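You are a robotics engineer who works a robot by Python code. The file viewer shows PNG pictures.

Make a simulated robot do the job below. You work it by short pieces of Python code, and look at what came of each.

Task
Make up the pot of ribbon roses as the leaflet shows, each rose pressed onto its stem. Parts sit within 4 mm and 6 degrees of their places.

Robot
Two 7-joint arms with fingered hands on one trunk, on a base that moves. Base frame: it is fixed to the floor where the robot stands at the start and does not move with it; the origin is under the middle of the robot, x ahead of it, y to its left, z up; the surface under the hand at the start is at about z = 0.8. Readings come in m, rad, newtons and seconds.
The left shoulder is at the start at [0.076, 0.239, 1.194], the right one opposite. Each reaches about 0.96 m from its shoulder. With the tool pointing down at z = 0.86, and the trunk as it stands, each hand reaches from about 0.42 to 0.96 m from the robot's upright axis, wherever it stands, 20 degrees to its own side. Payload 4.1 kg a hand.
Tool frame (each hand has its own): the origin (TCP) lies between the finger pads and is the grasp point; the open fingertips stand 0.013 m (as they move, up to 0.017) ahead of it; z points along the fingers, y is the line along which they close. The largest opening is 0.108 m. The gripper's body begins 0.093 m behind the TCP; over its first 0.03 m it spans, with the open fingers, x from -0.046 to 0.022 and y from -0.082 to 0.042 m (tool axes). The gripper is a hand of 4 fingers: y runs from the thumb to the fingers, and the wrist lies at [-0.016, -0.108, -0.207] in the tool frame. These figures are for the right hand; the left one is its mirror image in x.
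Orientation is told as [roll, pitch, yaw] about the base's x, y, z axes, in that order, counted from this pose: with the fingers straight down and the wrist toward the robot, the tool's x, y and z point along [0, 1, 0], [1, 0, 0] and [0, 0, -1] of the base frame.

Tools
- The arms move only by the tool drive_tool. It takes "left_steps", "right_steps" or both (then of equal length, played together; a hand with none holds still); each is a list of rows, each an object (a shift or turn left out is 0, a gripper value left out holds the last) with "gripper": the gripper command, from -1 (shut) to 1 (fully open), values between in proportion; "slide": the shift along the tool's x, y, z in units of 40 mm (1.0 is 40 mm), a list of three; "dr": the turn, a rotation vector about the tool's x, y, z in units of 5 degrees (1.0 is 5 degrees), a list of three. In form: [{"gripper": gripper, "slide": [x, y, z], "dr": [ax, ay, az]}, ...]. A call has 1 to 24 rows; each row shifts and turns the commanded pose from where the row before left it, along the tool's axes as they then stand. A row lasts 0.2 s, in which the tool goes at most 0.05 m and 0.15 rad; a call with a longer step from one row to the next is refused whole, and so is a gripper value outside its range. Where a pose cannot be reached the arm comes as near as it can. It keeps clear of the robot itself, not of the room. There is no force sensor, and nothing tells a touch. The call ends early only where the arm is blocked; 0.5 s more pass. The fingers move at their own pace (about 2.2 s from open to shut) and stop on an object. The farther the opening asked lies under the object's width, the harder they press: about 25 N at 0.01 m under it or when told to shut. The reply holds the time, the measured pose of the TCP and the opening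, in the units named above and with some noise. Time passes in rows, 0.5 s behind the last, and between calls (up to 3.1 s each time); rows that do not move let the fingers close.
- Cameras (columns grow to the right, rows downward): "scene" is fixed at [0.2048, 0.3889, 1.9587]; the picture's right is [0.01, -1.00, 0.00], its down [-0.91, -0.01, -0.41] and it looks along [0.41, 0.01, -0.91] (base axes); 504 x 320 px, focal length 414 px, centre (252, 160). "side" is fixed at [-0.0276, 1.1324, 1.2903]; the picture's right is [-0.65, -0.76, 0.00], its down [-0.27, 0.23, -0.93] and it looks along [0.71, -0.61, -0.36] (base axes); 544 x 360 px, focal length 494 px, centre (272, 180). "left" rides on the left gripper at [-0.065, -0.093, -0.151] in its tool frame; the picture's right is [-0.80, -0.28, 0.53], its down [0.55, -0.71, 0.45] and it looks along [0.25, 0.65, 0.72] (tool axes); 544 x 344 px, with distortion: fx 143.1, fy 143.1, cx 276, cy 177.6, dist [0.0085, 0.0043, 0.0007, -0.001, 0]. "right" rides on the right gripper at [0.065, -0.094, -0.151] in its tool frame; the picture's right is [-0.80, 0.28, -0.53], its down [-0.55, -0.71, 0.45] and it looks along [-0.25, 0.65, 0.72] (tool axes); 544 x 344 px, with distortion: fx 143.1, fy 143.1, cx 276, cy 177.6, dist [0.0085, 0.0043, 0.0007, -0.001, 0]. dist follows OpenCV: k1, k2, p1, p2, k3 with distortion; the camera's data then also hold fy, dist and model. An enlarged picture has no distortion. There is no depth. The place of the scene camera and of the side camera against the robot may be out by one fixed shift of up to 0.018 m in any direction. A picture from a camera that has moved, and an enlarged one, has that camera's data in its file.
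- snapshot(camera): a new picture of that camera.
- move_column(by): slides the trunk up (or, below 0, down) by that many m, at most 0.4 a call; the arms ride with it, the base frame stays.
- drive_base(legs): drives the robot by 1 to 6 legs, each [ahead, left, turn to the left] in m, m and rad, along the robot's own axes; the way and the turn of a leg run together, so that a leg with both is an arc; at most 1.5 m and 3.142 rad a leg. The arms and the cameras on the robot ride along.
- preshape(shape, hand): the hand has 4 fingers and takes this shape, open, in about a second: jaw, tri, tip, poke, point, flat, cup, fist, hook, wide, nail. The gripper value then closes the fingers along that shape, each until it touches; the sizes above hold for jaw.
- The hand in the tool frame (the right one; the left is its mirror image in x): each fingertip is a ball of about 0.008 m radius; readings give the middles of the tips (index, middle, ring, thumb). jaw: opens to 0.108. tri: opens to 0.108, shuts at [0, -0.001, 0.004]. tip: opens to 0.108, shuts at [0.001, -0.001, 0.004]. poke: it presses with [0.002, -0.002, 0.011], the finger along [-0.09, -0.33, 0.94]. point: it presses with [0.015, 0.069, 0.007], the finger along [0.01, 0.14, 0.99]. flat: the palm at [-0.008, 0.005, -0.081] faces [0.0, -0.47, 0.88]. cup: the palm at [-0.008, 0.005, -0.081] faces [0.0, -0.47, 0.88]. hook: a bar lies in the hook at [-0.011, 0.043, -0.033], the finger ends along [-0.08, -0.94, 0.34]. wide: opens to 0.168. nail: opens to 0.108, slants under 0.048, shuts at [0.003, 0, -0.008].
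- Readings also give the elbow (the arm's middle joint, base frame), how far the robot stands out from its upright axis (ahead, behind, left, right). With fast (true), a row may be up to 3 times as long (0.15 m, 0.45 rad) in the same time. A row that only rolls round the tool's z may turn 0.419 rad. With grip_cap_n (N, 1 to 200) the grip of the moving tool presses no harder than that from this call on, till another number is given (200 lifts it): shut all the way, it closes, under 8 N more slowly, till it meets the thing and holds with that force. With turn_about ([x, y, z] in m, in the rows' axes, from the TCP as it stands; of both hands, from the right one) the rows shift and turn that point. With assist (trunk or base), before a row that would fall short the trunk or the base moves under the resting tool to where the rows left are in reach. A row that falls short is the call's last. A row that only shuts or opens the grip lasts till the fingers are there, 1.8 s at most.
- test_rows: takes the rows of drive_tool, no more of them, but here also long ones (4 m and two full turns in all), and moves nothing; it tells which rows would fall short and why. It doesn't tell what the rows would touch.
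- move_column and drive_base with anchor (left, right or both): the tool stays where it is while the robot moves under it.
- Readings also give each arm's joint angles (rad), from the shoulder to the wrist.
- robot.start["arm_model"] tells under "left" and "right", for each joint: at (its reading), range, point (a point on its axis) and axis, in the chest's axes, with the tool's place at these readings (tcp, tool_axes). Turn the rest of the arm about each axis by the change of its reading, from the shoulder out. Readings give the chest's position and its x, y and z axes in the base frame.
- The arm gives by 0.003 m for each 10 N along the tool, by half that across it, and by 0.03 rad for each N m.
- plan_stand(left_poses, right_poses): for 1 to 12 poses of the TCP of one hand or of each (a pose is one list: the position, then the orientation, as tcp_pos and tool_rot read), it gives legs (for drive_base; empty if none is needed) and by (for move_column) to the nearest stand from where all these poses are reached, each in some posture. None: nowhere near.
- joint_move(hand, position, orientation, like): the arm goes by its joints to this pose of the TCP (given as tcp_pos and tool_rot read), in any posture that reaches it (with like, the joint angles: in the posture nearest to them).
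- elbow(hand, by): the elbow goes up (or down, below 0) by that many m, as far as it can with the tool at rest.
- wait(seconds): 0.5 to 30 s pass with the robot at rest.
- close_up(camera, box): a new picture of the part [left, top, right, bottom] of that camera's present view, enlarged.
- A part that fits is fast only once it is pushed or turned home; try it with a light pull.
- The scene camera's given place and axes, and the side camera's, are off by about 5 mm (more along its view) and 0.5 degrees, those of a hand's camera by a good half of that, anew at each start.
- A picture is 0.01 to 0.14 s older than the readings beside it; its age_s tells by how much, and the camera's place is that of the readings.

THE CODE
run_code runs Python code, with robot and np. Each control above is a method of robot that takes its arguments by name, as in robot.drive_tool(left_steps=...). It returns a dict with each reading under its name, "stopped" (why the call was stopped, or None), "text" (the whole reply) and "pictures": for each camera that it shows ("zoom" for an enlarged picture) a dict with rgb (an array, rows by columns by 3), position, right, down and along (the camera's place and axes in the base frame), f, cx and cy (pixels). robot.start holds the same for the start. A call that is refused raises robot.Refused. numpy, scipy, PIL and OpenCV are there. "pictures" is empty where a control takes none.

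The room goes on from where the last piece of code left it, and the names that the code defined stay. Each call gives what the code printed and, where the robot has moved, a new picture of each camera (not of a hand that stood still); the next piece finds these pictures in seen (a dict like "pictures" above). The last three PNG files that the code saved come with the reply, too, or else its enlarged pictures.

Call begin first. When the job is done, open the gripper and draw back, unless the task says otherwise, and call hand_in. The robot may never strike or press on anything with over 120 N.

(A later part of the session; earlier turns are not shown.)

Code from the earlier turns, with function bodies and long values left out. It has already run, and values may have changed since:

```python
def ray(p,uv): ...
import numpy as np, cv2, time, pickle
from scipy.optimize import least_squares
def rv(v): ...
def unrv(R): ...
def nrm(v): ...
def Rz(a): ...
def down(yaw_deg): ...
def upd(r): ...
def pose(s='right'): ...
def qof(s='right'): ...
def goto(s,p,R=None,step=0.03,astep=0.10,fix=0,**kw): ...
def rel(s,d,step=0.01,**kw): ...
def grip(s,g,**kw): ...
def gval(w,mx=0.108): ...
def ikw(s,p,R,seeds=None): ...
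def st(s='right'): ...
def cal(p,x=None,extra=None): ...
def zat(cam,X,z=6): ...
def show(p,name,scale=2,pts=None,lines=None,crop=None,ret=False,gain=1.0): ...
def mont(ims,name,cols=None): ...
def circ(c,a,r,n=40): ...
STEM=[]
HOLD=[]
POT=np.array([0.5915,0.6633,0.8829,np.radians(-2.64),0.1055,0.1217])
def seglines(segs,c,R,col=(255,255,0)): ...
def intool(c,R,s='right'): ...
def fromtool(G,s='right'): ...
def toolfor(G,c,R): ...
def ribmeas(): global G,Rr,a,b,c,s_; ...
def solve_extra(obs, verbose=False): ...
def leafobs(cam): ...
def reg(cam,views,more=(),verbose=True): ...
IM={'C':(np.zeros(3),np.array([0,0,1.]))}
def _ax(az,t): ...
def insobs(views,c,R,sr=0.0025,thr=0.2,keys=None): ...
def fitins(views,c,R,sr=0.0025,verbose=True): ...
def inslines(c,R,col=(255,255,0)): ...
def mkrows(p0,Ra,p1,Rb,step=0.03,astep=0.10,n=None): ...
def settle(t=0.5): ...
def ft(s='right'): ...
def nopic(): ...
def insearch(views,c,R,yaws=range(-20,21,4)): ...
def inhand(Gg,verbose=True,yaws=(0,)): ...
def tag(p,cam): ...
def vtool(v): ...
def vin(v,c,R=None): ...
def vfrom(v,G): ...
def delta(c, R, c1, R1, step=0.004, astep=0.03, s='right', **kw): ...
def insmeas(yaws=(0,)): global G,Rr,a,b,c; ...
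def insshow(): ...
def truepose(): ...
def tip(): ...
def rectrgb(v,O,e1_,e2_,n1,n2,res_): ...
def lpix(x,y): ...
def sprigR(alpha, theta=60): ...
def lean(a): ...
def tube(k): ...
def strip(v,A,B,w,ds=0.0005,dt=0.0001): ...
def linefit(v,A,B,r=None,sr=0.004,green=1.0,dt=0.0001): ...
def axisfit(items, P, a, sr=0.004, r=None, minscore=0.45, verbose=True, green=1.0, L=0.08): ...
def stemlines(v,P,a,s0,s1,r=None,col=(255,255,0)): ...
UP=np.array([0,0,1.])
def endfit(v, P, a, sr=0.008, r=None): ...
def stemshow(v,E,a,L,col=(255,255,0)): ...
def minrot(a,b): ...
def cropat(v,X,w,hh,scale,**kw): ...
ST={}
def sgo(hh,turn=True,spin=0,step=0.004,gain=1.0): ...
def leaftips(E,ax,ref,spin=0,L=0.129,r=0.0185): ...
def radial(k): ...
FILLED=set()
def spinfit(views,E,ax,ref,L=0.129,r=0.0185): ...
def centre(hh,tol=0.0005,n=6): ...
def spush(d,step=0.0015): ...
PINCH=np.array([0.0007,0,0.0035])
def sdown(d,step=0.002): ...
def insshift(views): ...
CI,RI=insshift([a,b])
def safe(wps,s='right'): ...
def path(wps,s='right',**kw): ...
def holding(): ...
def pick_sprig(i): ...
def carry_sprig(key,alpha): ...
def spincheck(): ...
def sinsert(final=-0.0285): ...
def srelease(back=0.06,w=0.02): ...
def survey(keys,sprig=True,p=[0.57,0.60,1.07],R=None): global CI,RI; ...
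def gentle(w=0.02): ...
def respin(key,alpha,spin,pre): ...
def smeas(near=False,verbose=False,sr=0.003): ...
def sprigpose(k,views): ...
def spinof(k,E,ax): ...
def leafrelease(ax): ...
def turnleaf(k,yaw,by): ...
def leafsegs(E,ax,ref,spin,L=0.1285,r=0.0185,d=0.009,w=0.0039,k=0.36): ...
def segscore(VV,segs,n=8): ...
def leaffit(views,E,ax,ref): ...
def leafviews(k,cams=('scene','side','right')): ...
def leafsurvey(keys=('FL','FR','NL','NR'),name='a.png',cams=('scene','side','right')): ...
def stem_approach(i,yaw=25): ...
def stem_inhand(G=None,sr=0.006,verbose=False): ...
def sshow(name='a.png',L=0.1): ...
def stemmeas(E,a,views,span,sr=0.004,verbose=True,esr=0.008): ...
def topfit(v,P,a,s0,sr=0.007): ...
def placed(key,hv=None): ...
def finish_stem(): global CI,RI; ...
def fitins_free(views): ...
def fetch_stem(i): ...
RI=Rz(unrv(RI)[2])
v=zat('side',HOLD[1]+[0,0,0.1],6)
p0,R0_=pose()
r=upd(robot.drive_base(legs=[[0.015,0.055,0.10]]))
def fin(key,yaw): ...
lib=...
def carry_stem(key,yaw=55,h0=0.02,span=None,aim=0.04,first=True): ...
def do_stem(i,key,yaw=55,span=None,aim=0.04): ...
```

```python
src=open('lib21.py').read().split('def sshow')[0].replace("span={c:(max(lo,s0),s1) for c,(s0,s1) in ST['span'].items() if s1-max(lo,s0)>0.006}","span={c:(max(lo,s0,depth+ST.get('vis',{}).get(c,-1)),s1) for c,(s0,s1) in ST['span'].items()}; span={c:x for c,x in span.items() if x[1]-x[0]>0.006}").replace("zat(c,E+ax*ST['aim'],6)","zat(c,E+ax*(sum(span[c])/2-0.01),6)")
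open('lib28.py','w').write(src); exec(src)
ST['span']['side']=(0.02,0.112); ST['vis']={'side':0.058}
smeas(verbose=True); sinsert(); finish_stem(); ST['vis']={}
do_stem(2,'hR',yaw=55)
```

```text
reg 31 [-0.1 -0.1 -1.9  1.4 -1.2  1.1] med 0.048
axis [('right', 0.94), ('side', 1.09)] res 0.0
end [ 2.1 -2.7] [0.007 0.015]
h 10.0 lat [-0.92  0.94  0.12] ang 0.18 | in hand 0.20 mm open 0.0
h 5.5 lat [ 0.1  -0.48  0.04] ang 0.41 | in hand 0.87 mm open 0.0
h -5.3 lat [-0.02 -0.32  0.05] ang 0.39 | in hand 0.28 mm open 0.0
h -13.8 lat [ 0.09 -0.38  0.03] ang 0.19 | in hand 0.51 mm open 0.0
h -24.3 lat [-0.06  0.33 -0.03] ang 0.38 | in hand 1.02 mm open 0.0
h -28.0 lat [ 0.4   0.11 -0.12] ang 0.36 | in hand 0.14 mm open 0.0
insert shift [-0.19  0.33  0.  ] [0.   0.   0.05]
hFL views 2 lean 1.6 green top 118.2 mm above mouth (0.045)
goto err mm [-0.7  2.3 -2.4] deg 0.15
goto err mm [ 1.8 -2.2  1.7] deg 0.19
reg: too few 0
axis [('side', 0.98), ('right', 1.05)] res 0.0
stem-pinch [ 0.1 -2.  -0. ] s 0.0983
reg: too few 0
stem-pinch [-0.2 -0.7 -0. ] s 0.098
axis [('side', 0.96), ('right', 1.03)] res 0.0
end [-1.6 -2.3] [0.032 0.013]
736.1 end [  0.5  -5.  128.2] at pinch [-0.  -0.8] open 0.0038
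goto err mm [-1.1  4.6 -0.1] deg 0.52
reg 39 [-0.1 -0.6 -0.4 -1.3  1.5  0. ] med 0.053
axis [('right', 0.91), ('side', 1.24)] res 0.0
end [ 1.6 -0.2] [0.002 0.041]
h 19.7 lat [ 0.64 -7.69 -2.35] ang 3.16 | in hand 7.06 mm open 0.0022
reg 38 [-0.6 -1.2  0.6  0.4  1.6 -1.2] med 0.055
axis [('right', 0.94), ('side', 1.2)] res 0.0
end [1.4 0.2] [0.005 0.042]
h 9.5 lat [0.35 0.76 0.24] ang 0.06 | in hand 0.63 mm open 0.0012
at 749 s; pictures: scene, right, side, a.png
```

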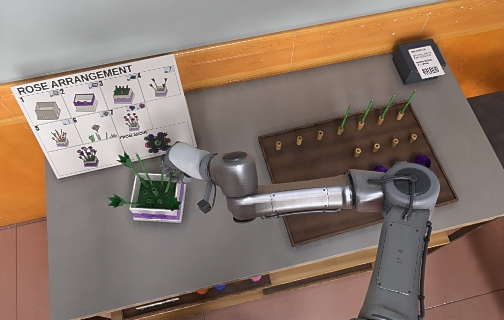

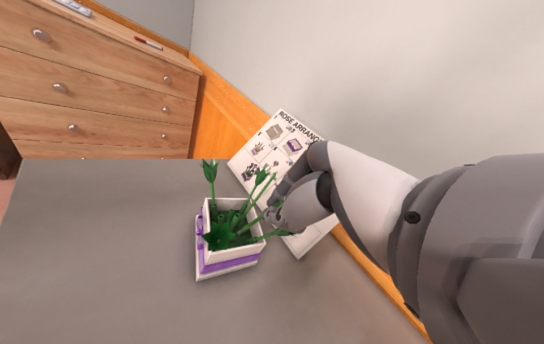

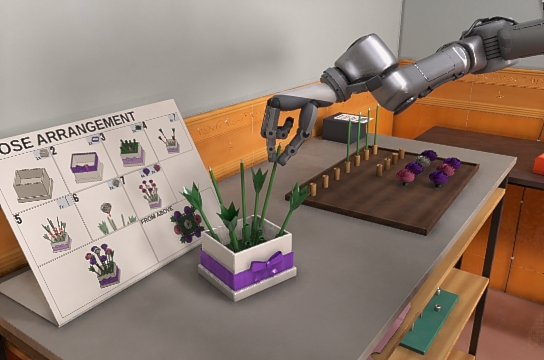

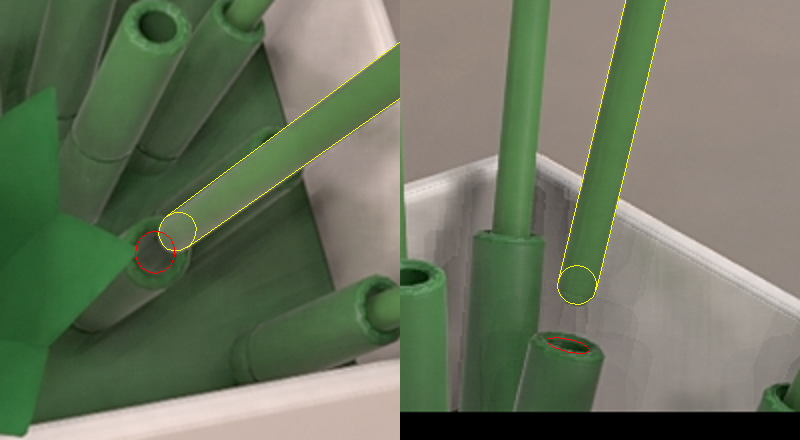

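```python
sinsert(); finish_stem()
do_stem(3,'C',yaw=95,span={'right':(0.002,0.08),'side':(0.004,0.09),'scene':(0.002,0.05)})
```

```text
h 4.8 lat [1.38 2.52 0.79] ang 1.24 | in hand 2.70 mm open 0.0009
h 3.9 lat [ 0.27 -1.18 -0.36] ang 0.66 | in hand 0.26 mm open 0.0008
h 4.7 lat [ 0.34 -0.52 -0.16] ang 0.63 | in hand 0.30 mm open 0.001
h 4.7 lat [ 0.23 -0.7  -0.21] ang 0.62 | in hand 0.21 mm open 0.0009
h 4.6 lat [ 0.29 -0.25 -0.07] ang 0.54 | in hand 0.18 mm open 0.001
h -5.6 lat [-0.07 -0.45 -0.14] ang 0.70 | in hand 0.37 mm open 0.001
h -14.6 lat [-0.   -0.53 -0.16] ang 0.23 | in hand 1.18 mm open 0.002
h -23.9 lat [-0.09 -0.47 -0.15] ang 0.35 | in hand 0.69 mm open 0.0012
h -28.5 lat [-0.12 -0.19 -0.06] ang 0.95 | in hand 1.14 mm open 0.0018
insert shift [ 0.29 -0.1   0.  ] [0.   0.   0.03]
hR views 2 lean 1.6 green top 118.3 mm above mouth (0.042)
goto err mm [-3.9 -0.2  1.8] deg 0.37
reg: too few 0
axis [('side', 0.96), ('right', 1.12)] res 0.0
stem-pinch [ 0.8 -2.6 -0. ] s 0.0984
reg: too few 0
stem-pinch [-0.4  0.6  0. ] s 0.0985
reg: too few 0
axis [('side', 0.91), ('right', 1.08)] res 0.0
end [-2.3 -2.3] [0.033 0.018]
782.9 end [  0.9  -8.  129.4] at pinch [ 0.9 -1.4] open 0.0012
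goto err mm [ 1.8 -3.   0.6] deg 0.49
reg 20 [ 1.7 -0.1 -0.  -0.3  1.2 -0.2] med 0.043
axis [('right', 0.69), ('side', 1.04), ('scene', 0.68)] res 0.17
end [2.  0.5 2. ] [0.005 0.044 0.004]
h 20.4 lat [  6.02 -10.32   0.  ] ang 4.40 | in hand 9.05 mm open 0.0
reg 20 [ 0.5 -0.2  0.1  1.7  0.8  0.8] med 0.045
axis [('right', 0.97), ('side', 0.85), ('scene', 0.58)] res 0.13
end [-3.3 -0.2 -2.6] [0.011 0.044 0.005]
h 10.2 lat [-0.74 -0.46  0.  ] ang 0.32 | in hand 0.25 mm open 0.0
at 796 s; pictures: scene, right, side, a.png
```

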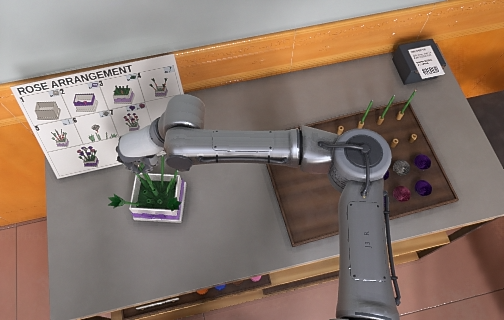

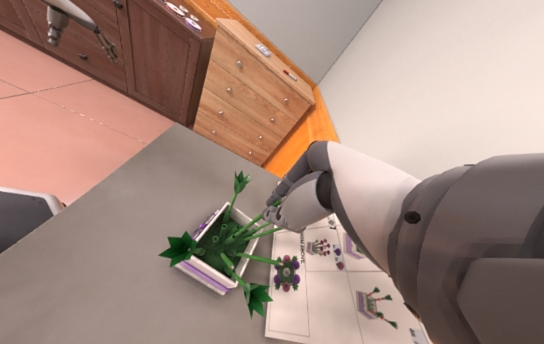

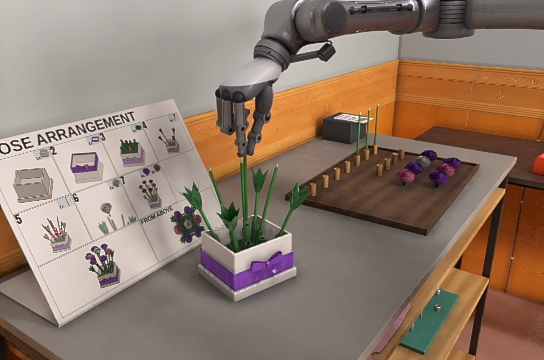

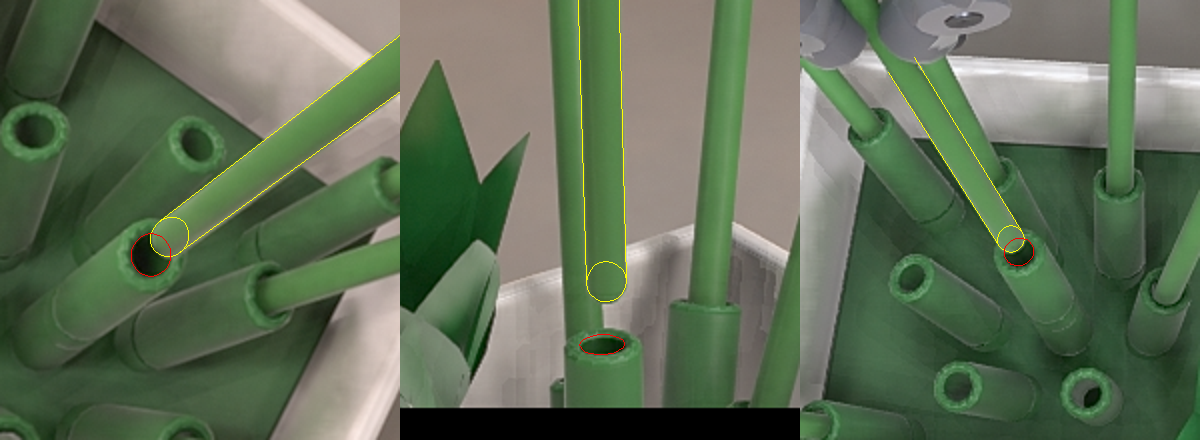

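```python
sinsert(); finish_stem()
ST['vis']={'side':0.0}
do_stem(4,'hL',yaw=60,span={'right':(0.002,0.08),'side':(0.055,0.112)})
```

```text
h 3.8 lat [-0.31  0.38  0.  ] ang 0.32 | in hand 0.03 mm open 0.0
h -5.5 lat [-0.14  0.27 -0.  ] ang 1.09 | in hand 0.59 mm open 0.0
h -14.0 lat [-0.05  0.2  -0.  ] ang 1.12 | in hand 0.48 mm open 0.0
h -23.9 lat [-0.22  0.25 -0.  ] ang 0.53 | in hand 1.30 mm open 0.0
h -28.6 lat [-0.08  1.47 -0.  ] ang 1.36 | in hand 1.88 mm open 0.0
insert shift [-0.75  1.44  0.  ] [ 0.    0.   -0.08]
C views 2 lean 1.6 green top 118.1 mm above mouth (0.049)
reg: too few 0
axis [('side', 0.94), ('right', 1.13)] res 0.0
stem-pinch [-0.7 -0.9 -0. ] s 0.0985
reg: too few 0
stem-pinch [-1.1  0.3 -0. ] s 0.0983
reg: too few 0
stem-pinch [ 1.2 -1.   0. ] s 0.0994
reg: too few 0
stem-pinch [-0.1  0.1 -0. ] s 0.098
reg: too few 0
axis [('side', 0.99), ('right', 1.08)] res 0.0
end [-1.8 -5.7] [0.033 0.017]
828.1 end [ -4.1  -8.8 129.7] at pinch [-0.6 -1.9] open 0.0
reg 22 [ 0.4  1.2 -0.5 -0.7 -0.3  0.2] med 0.089
axis [('right', 0.81), ('side', 1.01)] res 0.0
end [-1.3  2.7] [0.003 0.001]
h 20.3 lat [-4.93  1.35 -0.35] ang 1.80 | in hand 3.29 mm open 0.0
reg 21 [-0.2 -0.9 -0.4  0.6 -0.9  0.5] med 0.071
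axis [('right', 0.71), ('side', 0.75)] res 0.0
end [-1.8  3.3] [0.007 0.005]
h 9.2 lat [ 2.71 -0.01 -0.03] ang 0.54 | in hand 1.48 mm open 0.0
at 842 s; pictures: scene, right, side, a.png
```

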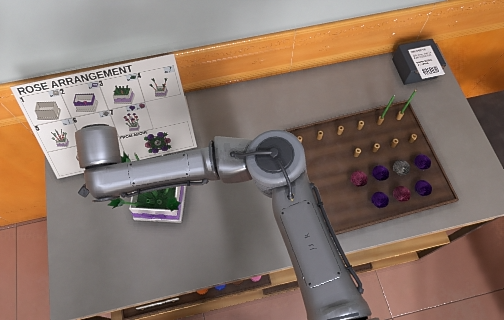

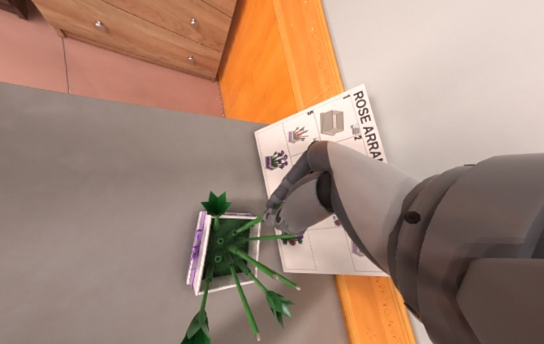

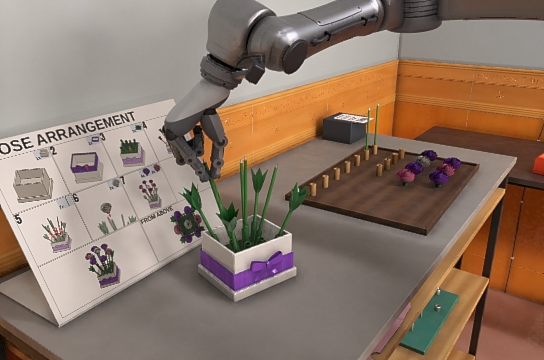

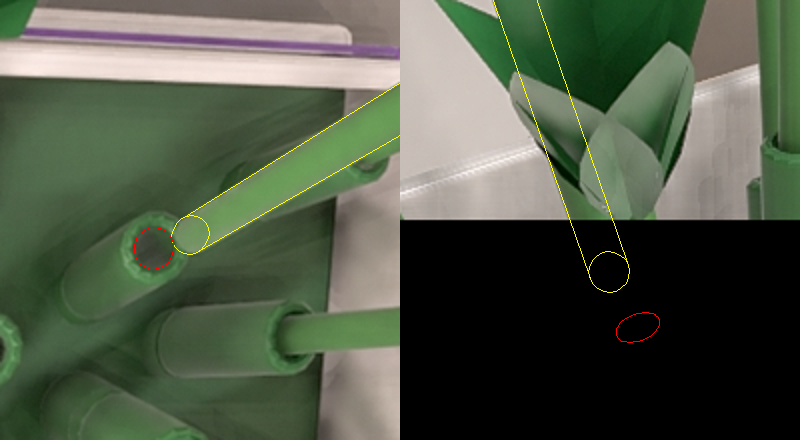

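```python
v=ST['views'][1]; b=ST['b']
mont([show(v,None,1.3,lines=stemshow(v,ST['E'],ST['ax'],0.115),ret=True,gain=1.3),cropat(b,ST['E'],150,156,3,gain=1.6)],'a.png'); print(ST['G'],CI,POT[:2])
```

```text
(array([-0.0016, -0.0084,  0.1297]), array([ 0.0012,  0.0369, -0.9993])) [0.5908 0.6638 0.8987] [0.5915 0.6633]
at 842 s; pictures: a.png
```

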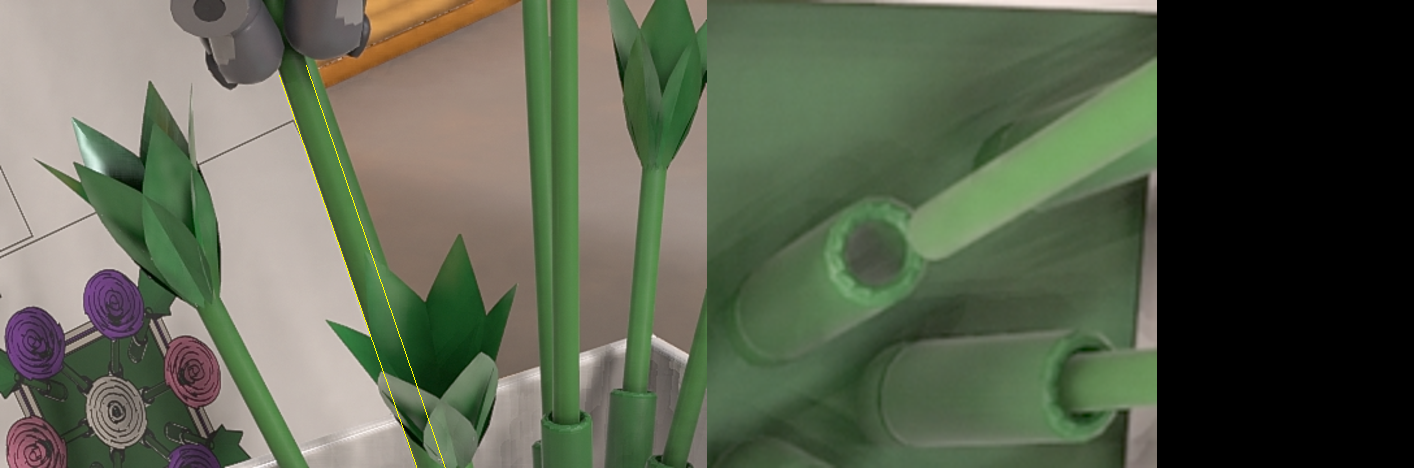

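```python
m_,a_=tube('hL'); p0,R0_=pose(); D=rv(a_*np.radians(38)); E=ST['E']
wp=[(p0+a_*0.012,R0_),(E+a_*0.012+D@(p0-E),D@R0_)]
path(wp,step=0.01,astep=0.06); st()
ST['span']={'right':(0.002,0.08),'scene':(0.002,0.085)}; ST['vis']={}
smeas(verbose=True,sr=0.006); sshow()
```

```text
right p [0.5951, 0.7383, 1.0222] rpy [ 3.  14.3 98.4] open 0.0 q [1.501, 0.382, -1.236, 1.185, 1.67, -1.208, -0.264] elbow [0.4976, 0.3673, 1.2574] t 846.4
reg 25 [ 0.5 -0.8 -0.1 -0.2 -0.7  0.1] med 0.059
axis [('right', 0.92), ('scene', 1.0)] res 0.0
end [2.  1.6] [0.002 0.008]
h 21.6 lat [ 5.59 -0.7   0.14] ang 1.91 | in hand 1.19 mm open 0.0
at 847 s; pictures: scene, right, side, a.png
```

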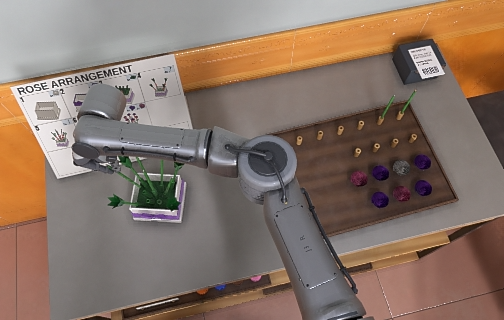

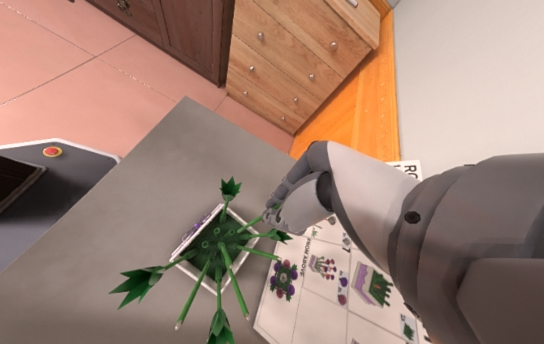

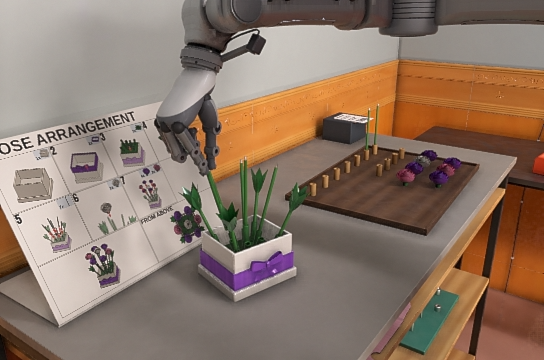

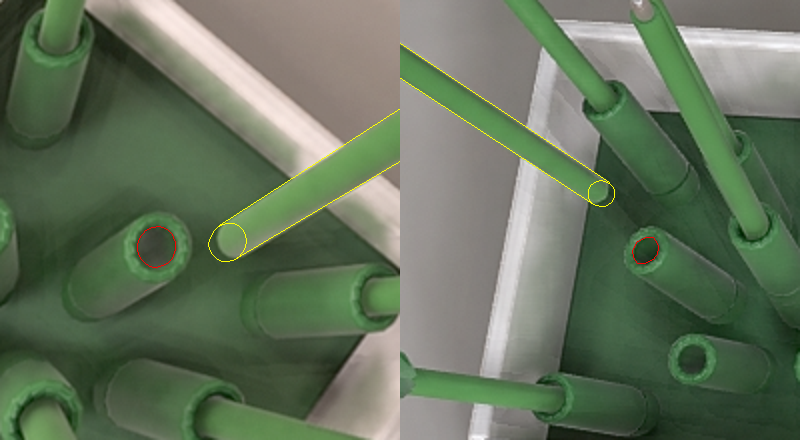

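```python
ST['span']={'right':(0.002,0.08),'scene':(0.002,0.085),'side':(0.045,0.112)}
smeas(verbose=True,sr=0.003); print(ST['G'])
vs=ST['views']; mont([cropat(vs[0],ST['E'],130,130,3,lines=stemshow(vs[0],ST['E'],ST['ax'],0.1),gain=1.4),cropat(vs[1],ST['E'],130,130,3,lines=stemshow(vs[1],ST['E'],ST['ax'],0.1),gain=1.4),cropat(vs[2],ST['E']+ST['ax']*0.08,200,260,1.5,lines=stemshow(vs[2],ST['E'],ST['ax'],0.115),gain=1.3)],'a.png')
```

```text
reg 25 [ 0.6 -0.9 -0.  -0.2 -0.3  0.2] med 0.046
axis [('right', 0.93), ('scene', 1.01), ('side', 0.82)] res 0.1
end [-0.1  0.4  0.7] [0.003 0.008 0.011]
h 21.7 lat [ 6.07  0.01 -0.09] ang 1.02 | in hand 0.91 mm open 0.0
(array([-0.0028, -0.0087,  0.1297]), array([ 0.011 ,  0.0381, -0.9992]))
at 847 s; pictures: scene, side, a.png
```

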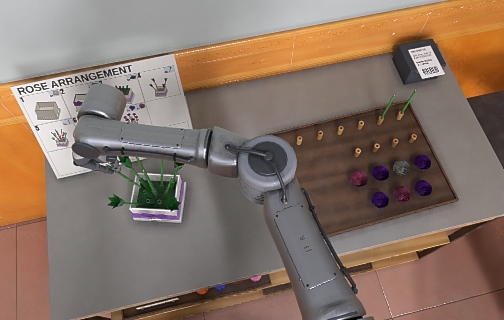

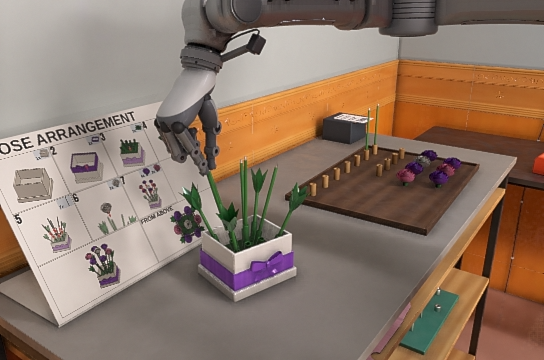

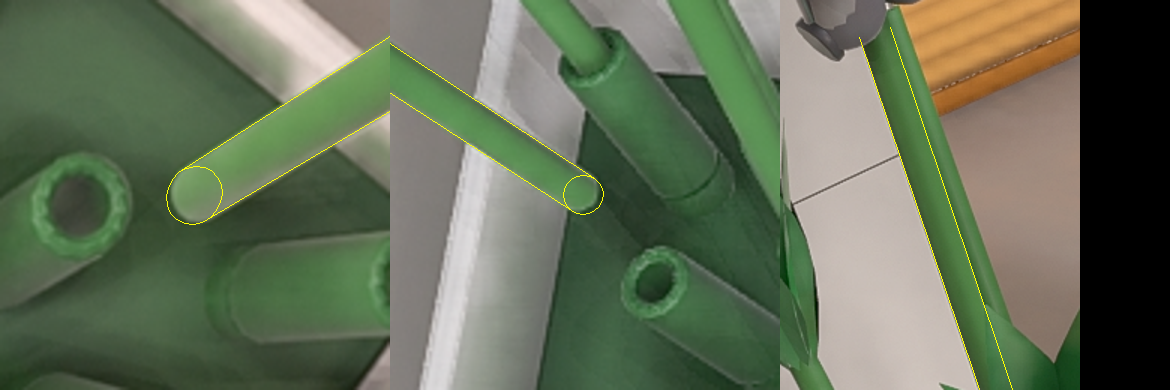

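```python
src=open('lib13.py').read(); i=src.index('def axisfit'); j=src.index('def stemlines'); src=src[i:j].replace('np.eye(4)*0.01','np.eye(4)*PW[0]')
src='PW=[0.01]\n'+src; open('lib29.py','w').write(src); exec(src)
PW[0]=0.5; ST['span']={'right':(0.002,0.08),'scene':(0.002,0.085)}
sgo(0.009); smeas(); print(centre(0.0045))
vs=ST['views']; m_,a_=tube('hL'); mont([cropat(v,ST['E'],110,110,4,lines=stemshow(v,ST['E'],ST['ax'],0.1)+[(circ(m_,a_,0.00325),(255,0,0))],gain=1.4) for v in vs],'a.png')
```

```text
h 8.6 lat [ 0.53  0.1  -0.04] ang 0.46 | in hand 0.32 mm open 0.0
h 4.7 lat [ 0.16 -0.5   0.15] ang 0.31 | in hand 0.22 mm open 0.0
h 4.6 lat [ 1.26 -0.19  0.04] ang 0.43 | in hand 0.36 mm open 0.0
h 4.3 lat [ 0.38 -0.82  0.25] ang 0.53 | in hand 0.29 mm open 0.0
h 4.4 lat [ 0.26  0.02 -0.01] ang 0.67 | in hand 0.38 mm open 0.0
True
at 853 s; pictures: scene, right, side, a.png
```

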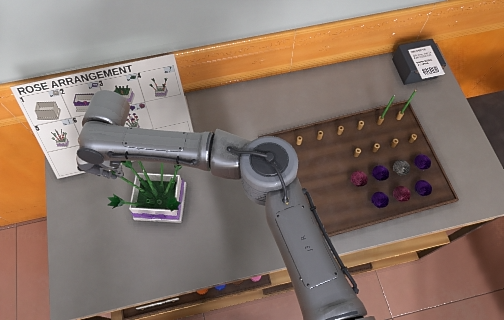

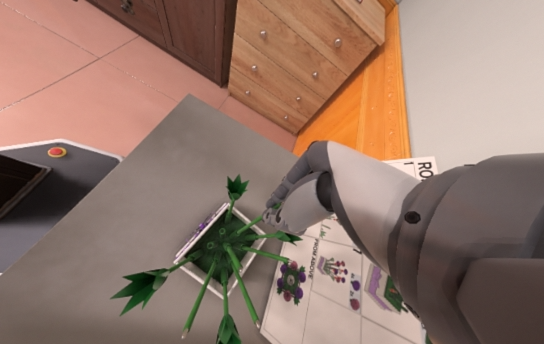

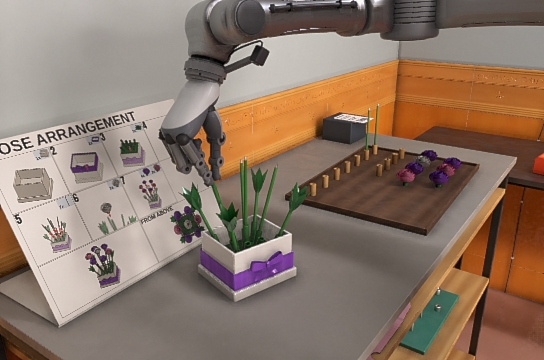

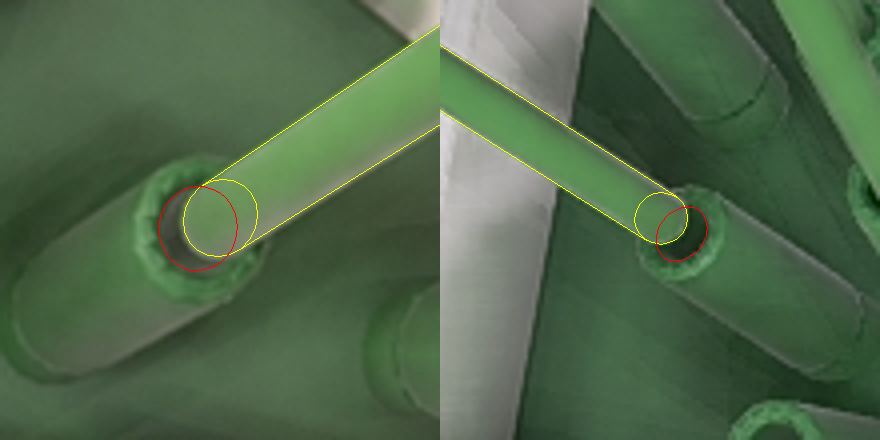

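```python
sinsert(); PW[0]=0.01; finish_stem()
do_stem(5,'hNR',yaw=50)
```

```text
h -4.9 lat [ 0.38  0.23 -0.08] ang 0.96 | in hand 0.58 mm open 0.0
h -15.2 lat [ 0.18 -0.6   0.18] ang 0.54 | in hand 1.25 mm open 0.0
h -22.9 lat [ 0.73  0.31 -0.11] ang 0.28 | in hand 0.50 mm open 0.0
h -29.2 lat [ 0.65  0.27 -0.09] ang 0.13 | in hand 0.41 mm open 0.0
insert shift [0.08 0.08 0.  ] [0.   0.   0.06]
hL views 2 lean 2.0 green top 117.6 mm above mouth (0.049)
axis [('side', 0.99), ('right', 1.09)] res 0.0
stem-pinch [-0.5  0.5  0. ] s 0.0974
reg: too few 0
axis [('side', 0.99), ('right', 1.06)] res 0.0
end [-4.8 -6.7] [0.036 0.018]
882.4 end [  0.1  -8.8 129.6] at pinch [1.  1.7] open 0.002
goto err mm [-0.5 -1.5 -2.9] deg 0.06
reg 32 [-0.3  0.2  0.5  0.7  1.1  0.1] med 0.063
axis [('right', 0.63), ('side', 1.13)] res 0.0
end [ 0.8 -1.2] [0.002 0.028]
h 18.3 lat [-1.4   4.36  0.24] ang 2.02 | in hand 3.83 mm open 0.0
reg 30 [ 0.7 -1.4  0.5  1.1  0.5 -0.1] med 0.062
axis [('right', 0.75), ('side', 1.18)] res 0.0
end [-3.3  0.1] [0.002 0.035]
h 10.7 lat [ 1.3  -0.84  0.24] ang 0.53 | in hand 0.15 mm open 0.0
at 897 s; pictures: scene, right, side, a.png
```

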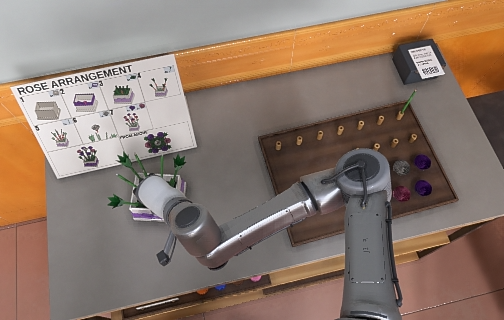

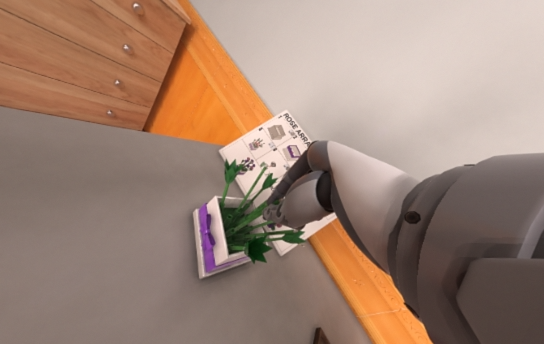

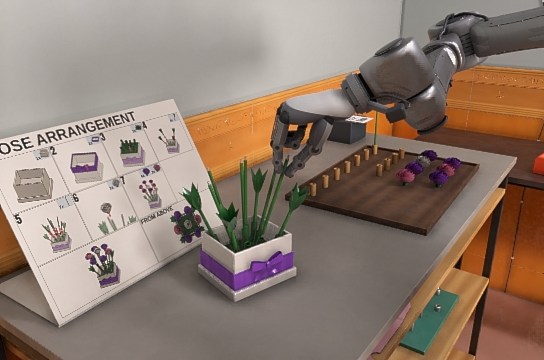

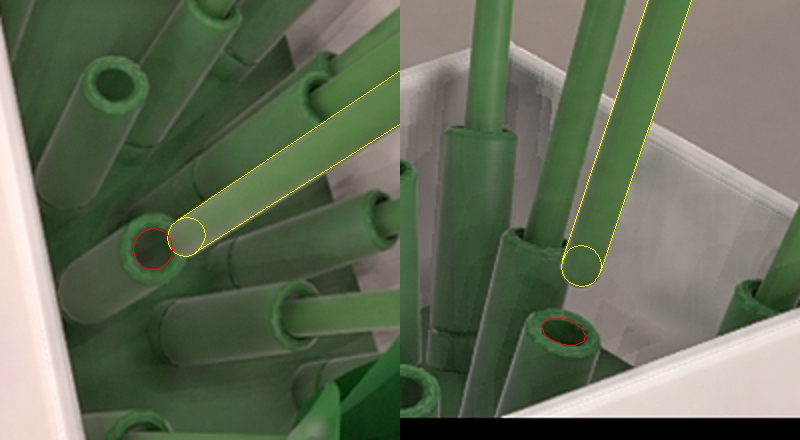

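```python
sinsert(); finish_stem()
do_stem(6,'hNL',yaw=60)
```

```text
h 4.2 lat [ 0.15 -1.14 -0.12] ang 0.51 | in hand 0.00 mm open 0.0
h 4.4 lat [0.13 0.22 0.07] ang 0.59 | in hand 0.31 mm open 0.001
h -5.0 lat [ 0.57 -0.26  0.12] ang 0.69 | in hand 0.60 mm open 0.0017
h -14.2 lat [ 0.13 -0.47 -0.03] ang 0.69 | in hand 0.12 mm open 0.0018
h -23.3 lat [0.54 0.08 0.16] ang 0.37 | in hand 1.31 mm open 0.0017
h -28.0 lat [0.38 0.07 0.11] ang 0.59 | in hand 0.61 mm open 0.0017
few mouths 2
insert shift [-0.55 -0.51  0.  ] [0.   0.   0.02]
hNR views 2 lean 1.9 green top 117.7 mm above mouth (0.048)
Traceback (most recent call last):
  File "code94", line 3, in <module>
    do_stem(6,'hNL',yaw=60)
    ~~~~~~~^^^^^^^^^^^^^^^^
RuntimeError: right hand would fall short: row 2 (row 2: the arm is stretched; short by 0.011 m and 0.0 rad; no clear posture reaches the last pose from here; it does with the base 0.0 m ahead and -0.1 to the left; it does with the tool turned by [-0.175, -0.489, 0.0] rad about the base axes; with assist the robot looks for a place from which the rows are in reach)
right fingertips at the last pose, as now bent (base frame): [[0.89, -0.051, 1.008], [0.875, -0.07, 1.064], [0.879, -0.086, 1.073], [0.856, -0.068, 1.009]]
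at 911 s; pictures: scene, right, side, a.png
```

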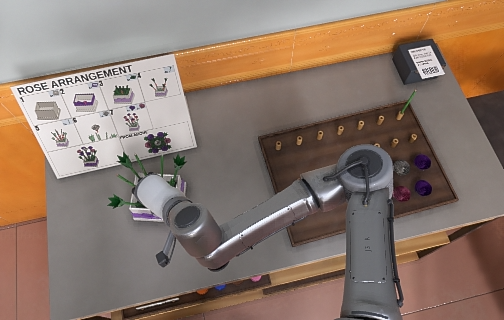

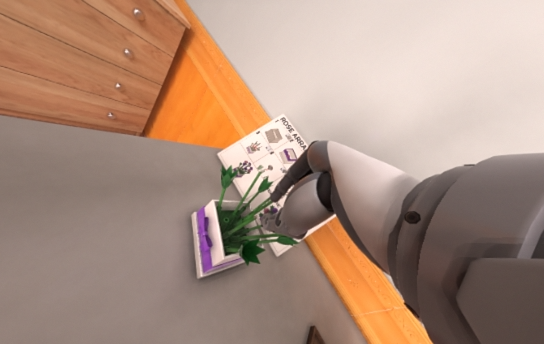

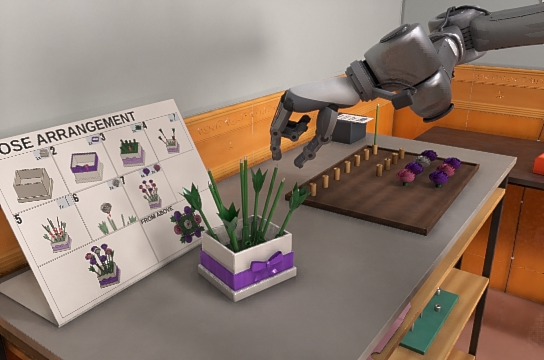

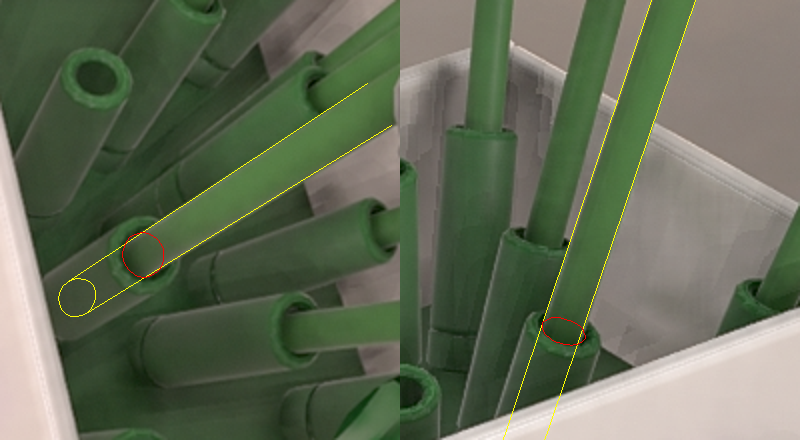

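```python
rel('right',[0,0,0.04],step=0.02)
stem_approach(6,yaw=-12); grip('right',-1,grip_cap_n=5); settle(1)
rel('right',[0,0,0.038],step=0.005); settle(); stem_inhand(sr=0.009,verbose=True)
carry_stem('hNL',60); sgo(0.010); smeas(verbose=True); sshow()
v=ST['views'][1]; show(v,'b.png',1.3,lines=stemshow(v,ST['E'],ST['ax'],0.115),gain=1.3)
```

```text
goto err mm [ 4.5 -0.8 -1.8] deg 0.79
goto err mm [-6.7  0.   3.6] deg 0.85
axis [('side', 0.91), ('right', 0.94)] res 0.01
stem-pinch [-3.5  6.8 -0. ] s 0.0998
Traceback (most recent call last):
  File "code95", line 3, in <module>
    stem_approach(6,yaw=-12); grip('right',-1,grip_cap_n=5); settle(1)
    ~~~~~~~~~~~~~^^^^^^^^^^^
RuntimeError: far off
at 924 s; pictures: scene, right, side, 2269_zoom.png, 2271_zoom.png, 2272_zoom.png
```

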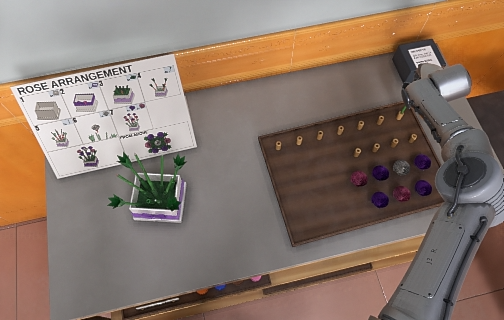

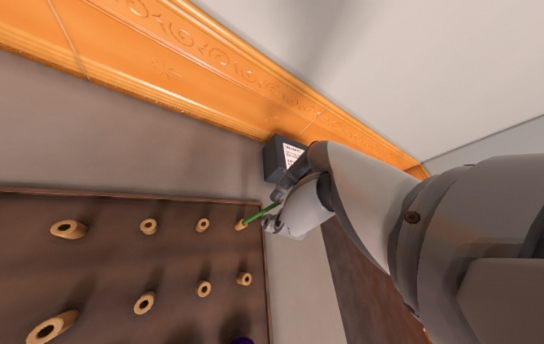

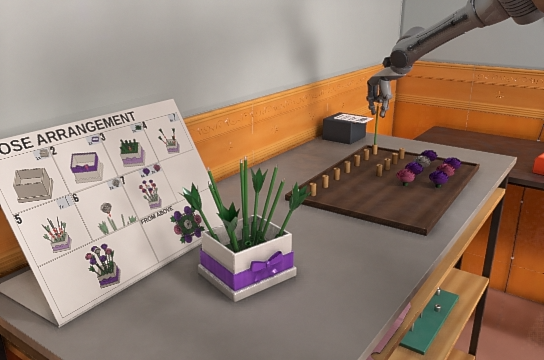

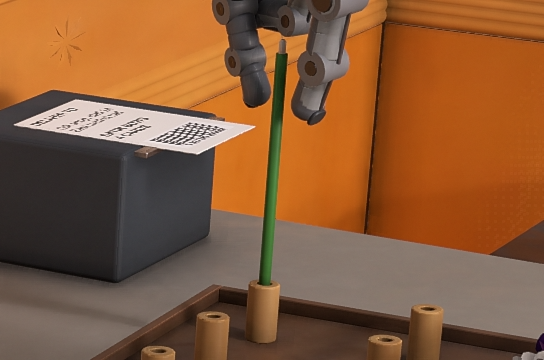

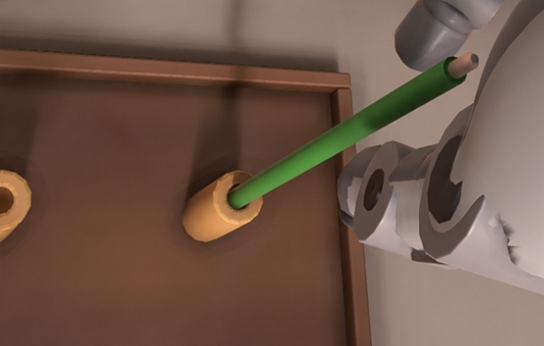

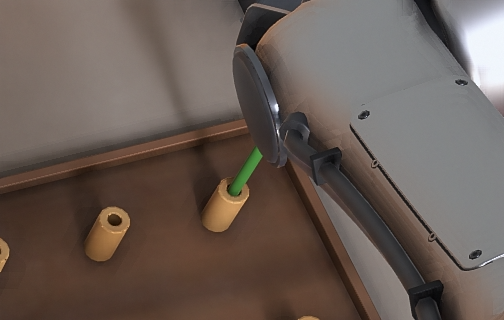

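```python
i=6
for k in range(6):
    settle(); a=zat('side',HOLD[i]+[0,0,0.055],6); b=zat('right',HOLD[i]+[0,0,0.03],6)
    P,ax,n=axisfit([(a,0.006,0.075),(b,0.006,0.055)],HOLD[i],UP,verbose=(k==0))
    pt,Rt=vtool(b); pc=pt+Rt@PINCH; s=(pc-P)@ax; o=P+s*ax-pc; ot=Rt.T@o; print('stem-pinch',(ot*1000).round(1),'s',round(s,4))
    if abs(ot[0])<0.0005 and abs(ot[1])<0.0012: break
    rel('right',o*0.8,step=0.003)
ST['s']=s
grip('right',-1,grip_cap_n=5); settle(1)
rel('right',[0,0,0.038],step=0.005); settle(); stem_inhand(sr=0.009,verbose=True)
carry_stem('hNL',60); sgo(0.010); smeas(verbose=True); sshow()
v=ST['views'][1]; show(v,'b.png',1.3,lines=stemshow(v,ST['E'],ST['ax'],0.115),gain=1.3)
```

```text
axis [('side', 0.91), ('right', 0.92)] res 0.01
stem-pinch [-4.3  7.6 -0. ] s 0.0998
stem-pinch [-1.5  3.4 -0. ] s 0.0996
stem-pinch [ 3.  -4.9 -0.2] s 0.0999
stem-pinch [-0.4 -0.3  0. ] s 0.0987
reg: too few 0
axis [('side', 0.86), ('right', 0.98)] res 0.0
end [-7.5 -7.4] [0.001 0.002]
933.0 end [  5.2  -4.3 128.7] at pinch [11.9 -2.2] open 0.0
reg 22 [-0.4 -0.1  0.1  1.5  0.7  0.3] med 0.049
axis [('right', 0.22), ('side', 0.59)] res 0.0
ONLY 1 view(s)
end [-2.9 -3.6] [0.    0.002]
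h 19.9 lat [ 1.69  3.66 -0.17] ang 0.50 | in hand 3.23 mm open 0.0
reg 24 [-0.5 -1.3 -0.4  1.8  1.6  0.7] med 0.059
axis [('right', 0.42), ('side', 0.53)] res 0.0
ONLY 1 view(s)
end [-2.7  3.4] [0.007 0.002]
h 9.4 lat [2.08 2.34 0.15] ang 1.30 | in hand 2.70 mm open 0.0
at 949 s; pictures: scene, right, side, a.png, b.png
```

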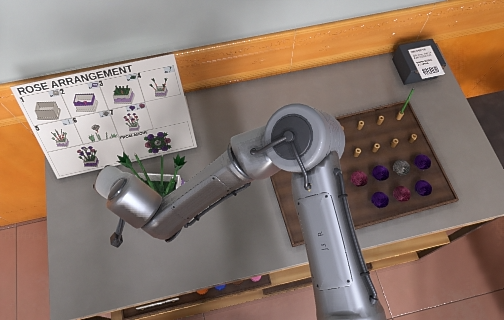

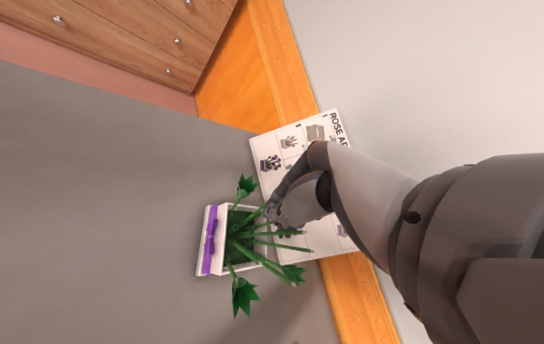

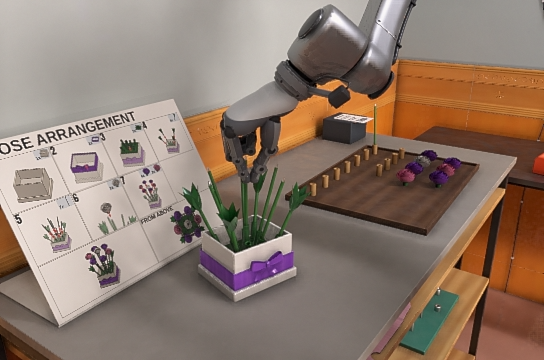

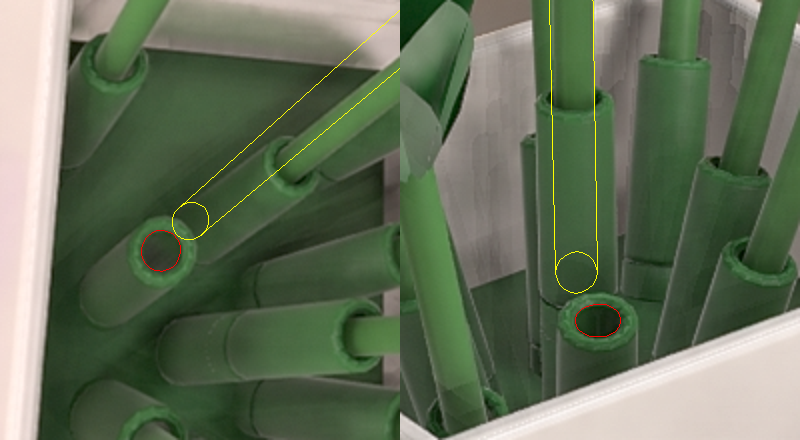

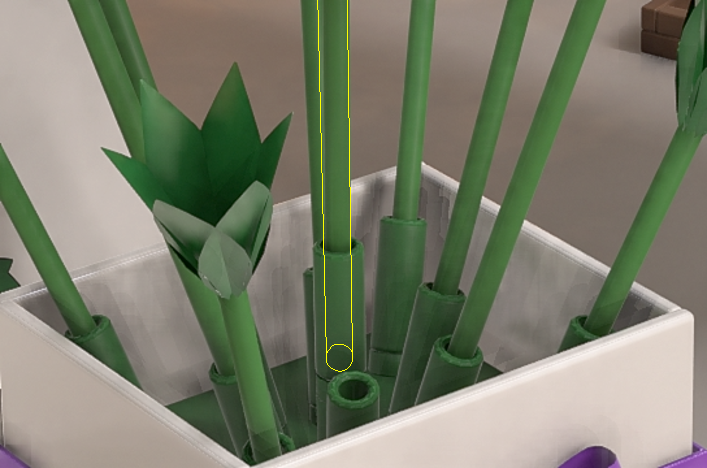

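```python
m_,a_=tube('hNL'); rel('right',a_*0.12,step=0.02); path([([0.60,0.45,1.14],down(30))])
r=upd(robot.drive_base(legs=[[0.0,-0.09,0.0]])); print(r['robot x, y, heading'],r['chest position'])
lib=r'''
def still(s='right',n=6):
    p=pose(s)[0]
    for k in range(n):
        settle(); q=pose(s)[0]
        if np.linalg.norm(q-p)<0.0012: break
        p=q
'''
open('lib30.py','w').write(lib); exec(lib)
i=6; Rg=down(0); pg=np.array([HOLD[i][0],HOLD[i][1],0.936])-Rg@PINCH; grip('right',gval(0.024))
path([([0.75,0.05,1.06],Rg),(pg+[0,0,0.06],Rg)],step=0.025); still(); goto('right',pg+[0,0,0.05],Rg); still(); goto('right',pg,Rg,step=0.008); st()
for k in range(6):
    still(); a=zat('side',HOLD[i]+[0,0,0.055],6); b=zat('right',HOLD[i]+[0,0,0.03],6)
    P,ax,n=axisfit([(a,0.006,0.075),(b,0.006,0.055)],HOLD[i],UP,verbose=(k==0),sr=0.005)
    pt,Rt=vtool(b); pc=pt+Rt@PINCH; s=(pc-P)@ax; o=P+s*ax-pc; ot=Rt.T@o; print('stem-pinch',(ot*1000).round(1),'s',round(s,4))
    if abs(ot[0])<0.0006 and abs(ot[1])<0.0012: break
    rel('right',o*0.7,step=0.002)
ST['s']=s
grip('right',-1,grip_cap_n=5); settle(1)
rel('right',[0,0,0.038],step=0.005); still(); stem_inhand(sr=0.009,verbose=True)
mont([show(v,None,1,lines=stemshow(v,ST['E'],ST['ax'],0.1),ret=True) for v in (ST['a'],ST['b'])],'a.png')
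```

```text
goto err mm [-2.9  1.6  1.1] deg 0.26
[-0.001, 0.3343, 0.375] [0.0003, 0.3366, 1.253]
right p [0.876, -0.0566, 0.9389] rpy [-0.1  0.1  0. ] open 0.0234 q [1.391, 1.401, -2.089, 1.307, 1.417, -0.314, 0.88] elbow [0.468, -0.0866, 1.3192] t 969.4
axis [('side', 0.94), ('right', 0.96)] res 0.0
stem-pinch [1.1 3.2 0.2] s 0.0989
stem-pinch [ 1.9 -0.6  0. ] s 0.0993
stem-pinch [-0.8  2.4  0.1] s 0.0982
stem-pinch [ 1.4 -1.6 -0. ] s 0.0987
stem-pinch [0.1 0.  0. ] s 0.099
reg: too few 0
axis [('side', 0.91), ('right', 0.98)] res 0.0
end [-1.6 -7. ] [0.034 0.013]
979.2 end [ -4.9  -7.1 129.9] at pinch [-0.1  2. ] open 0.0002
at 979 s; pictures: scene, right, left, side, a.png
```

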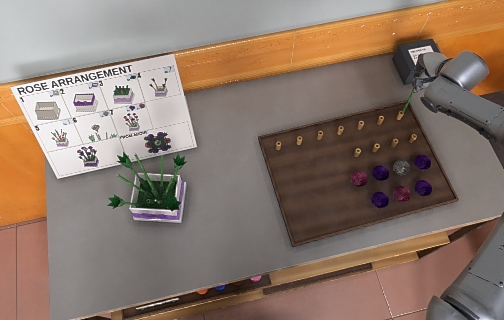

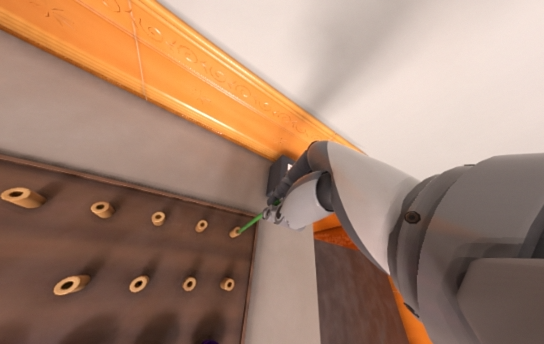

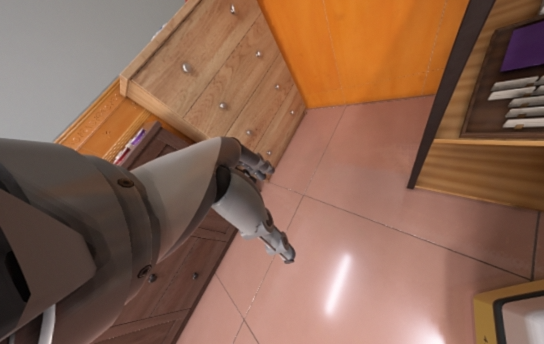

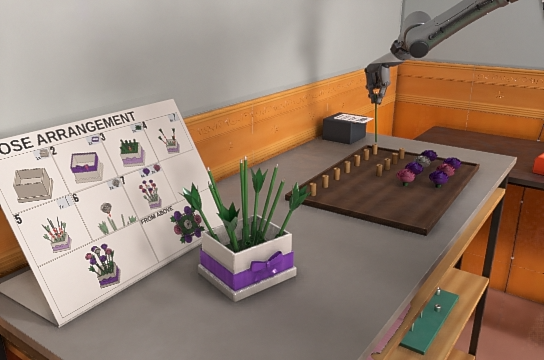

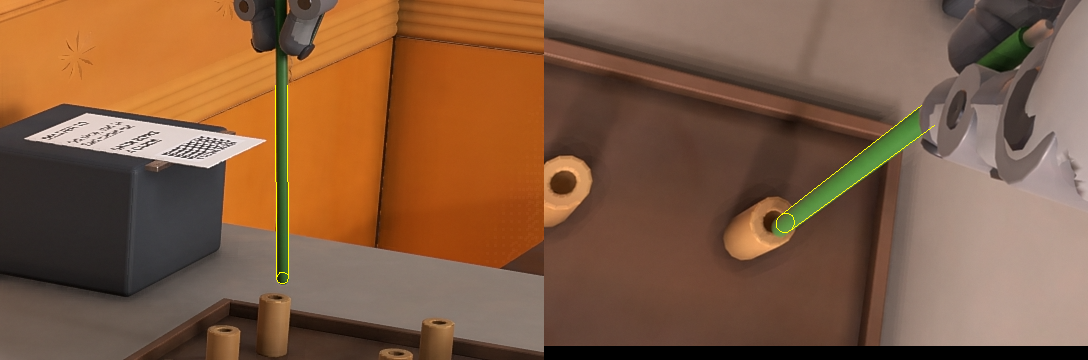

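```python
p0,R0_=pose(); path([(p0+[-0.04,0,0.04],R0_),([0.60,0.48,1.08],down(45))],step=0.035); settle(); stem_inhand(ST['G'],sr=0.012,verbose=True)
carry_stem('hNL',55,first=False); sgo(0.010); smeas(verbose=True); sshow()
v=ST['views'][1]; show(v,'b.png',1.3,lines=stemshow(v,ST['E'],ST['ax'],0.115),gain=1.3)
```

```text
goto err mm [-1.   1.  -2.8] deg 0.03
axis [('side', 1.17), ('right', 1.06)] res 0.0
end [1.1 1.9] [0.041 0.011]
985.9 end [ -3.2  -1.4 129.5] at pinch [ 0.9 -0. ] open 0.0002
goto err mm [1.  3.8 0.6] deg 0.41
reg 24 [-1.2  0.5 -0.2  1.1 -0.2  0.3] med 0.063
axis [('right', 0.69), ('side', 1.0)] res 0.0
end [ 2.4 -0.8] [0.004 0.014]
h 20.1 lat [-6.97 -3.09 -1.3 ] ang 3.53 | in hand 7.82 mm open 0.0001
reg 27 [-0.8  0.1 -0.2 -0.5 -0.2  2.4] med 0.054
axis [('right', 0.75), ('side', 0.68)] res 0.0
end [ 3.3 -2.6] [0.004 0.018]
h 8.6 lat [-0.98 -1.22 -0.05] ang 0.72 | in hand 0.83 mm open 0.0001
at 996 s; pictures: scene, right, side, a.png, b.png
```

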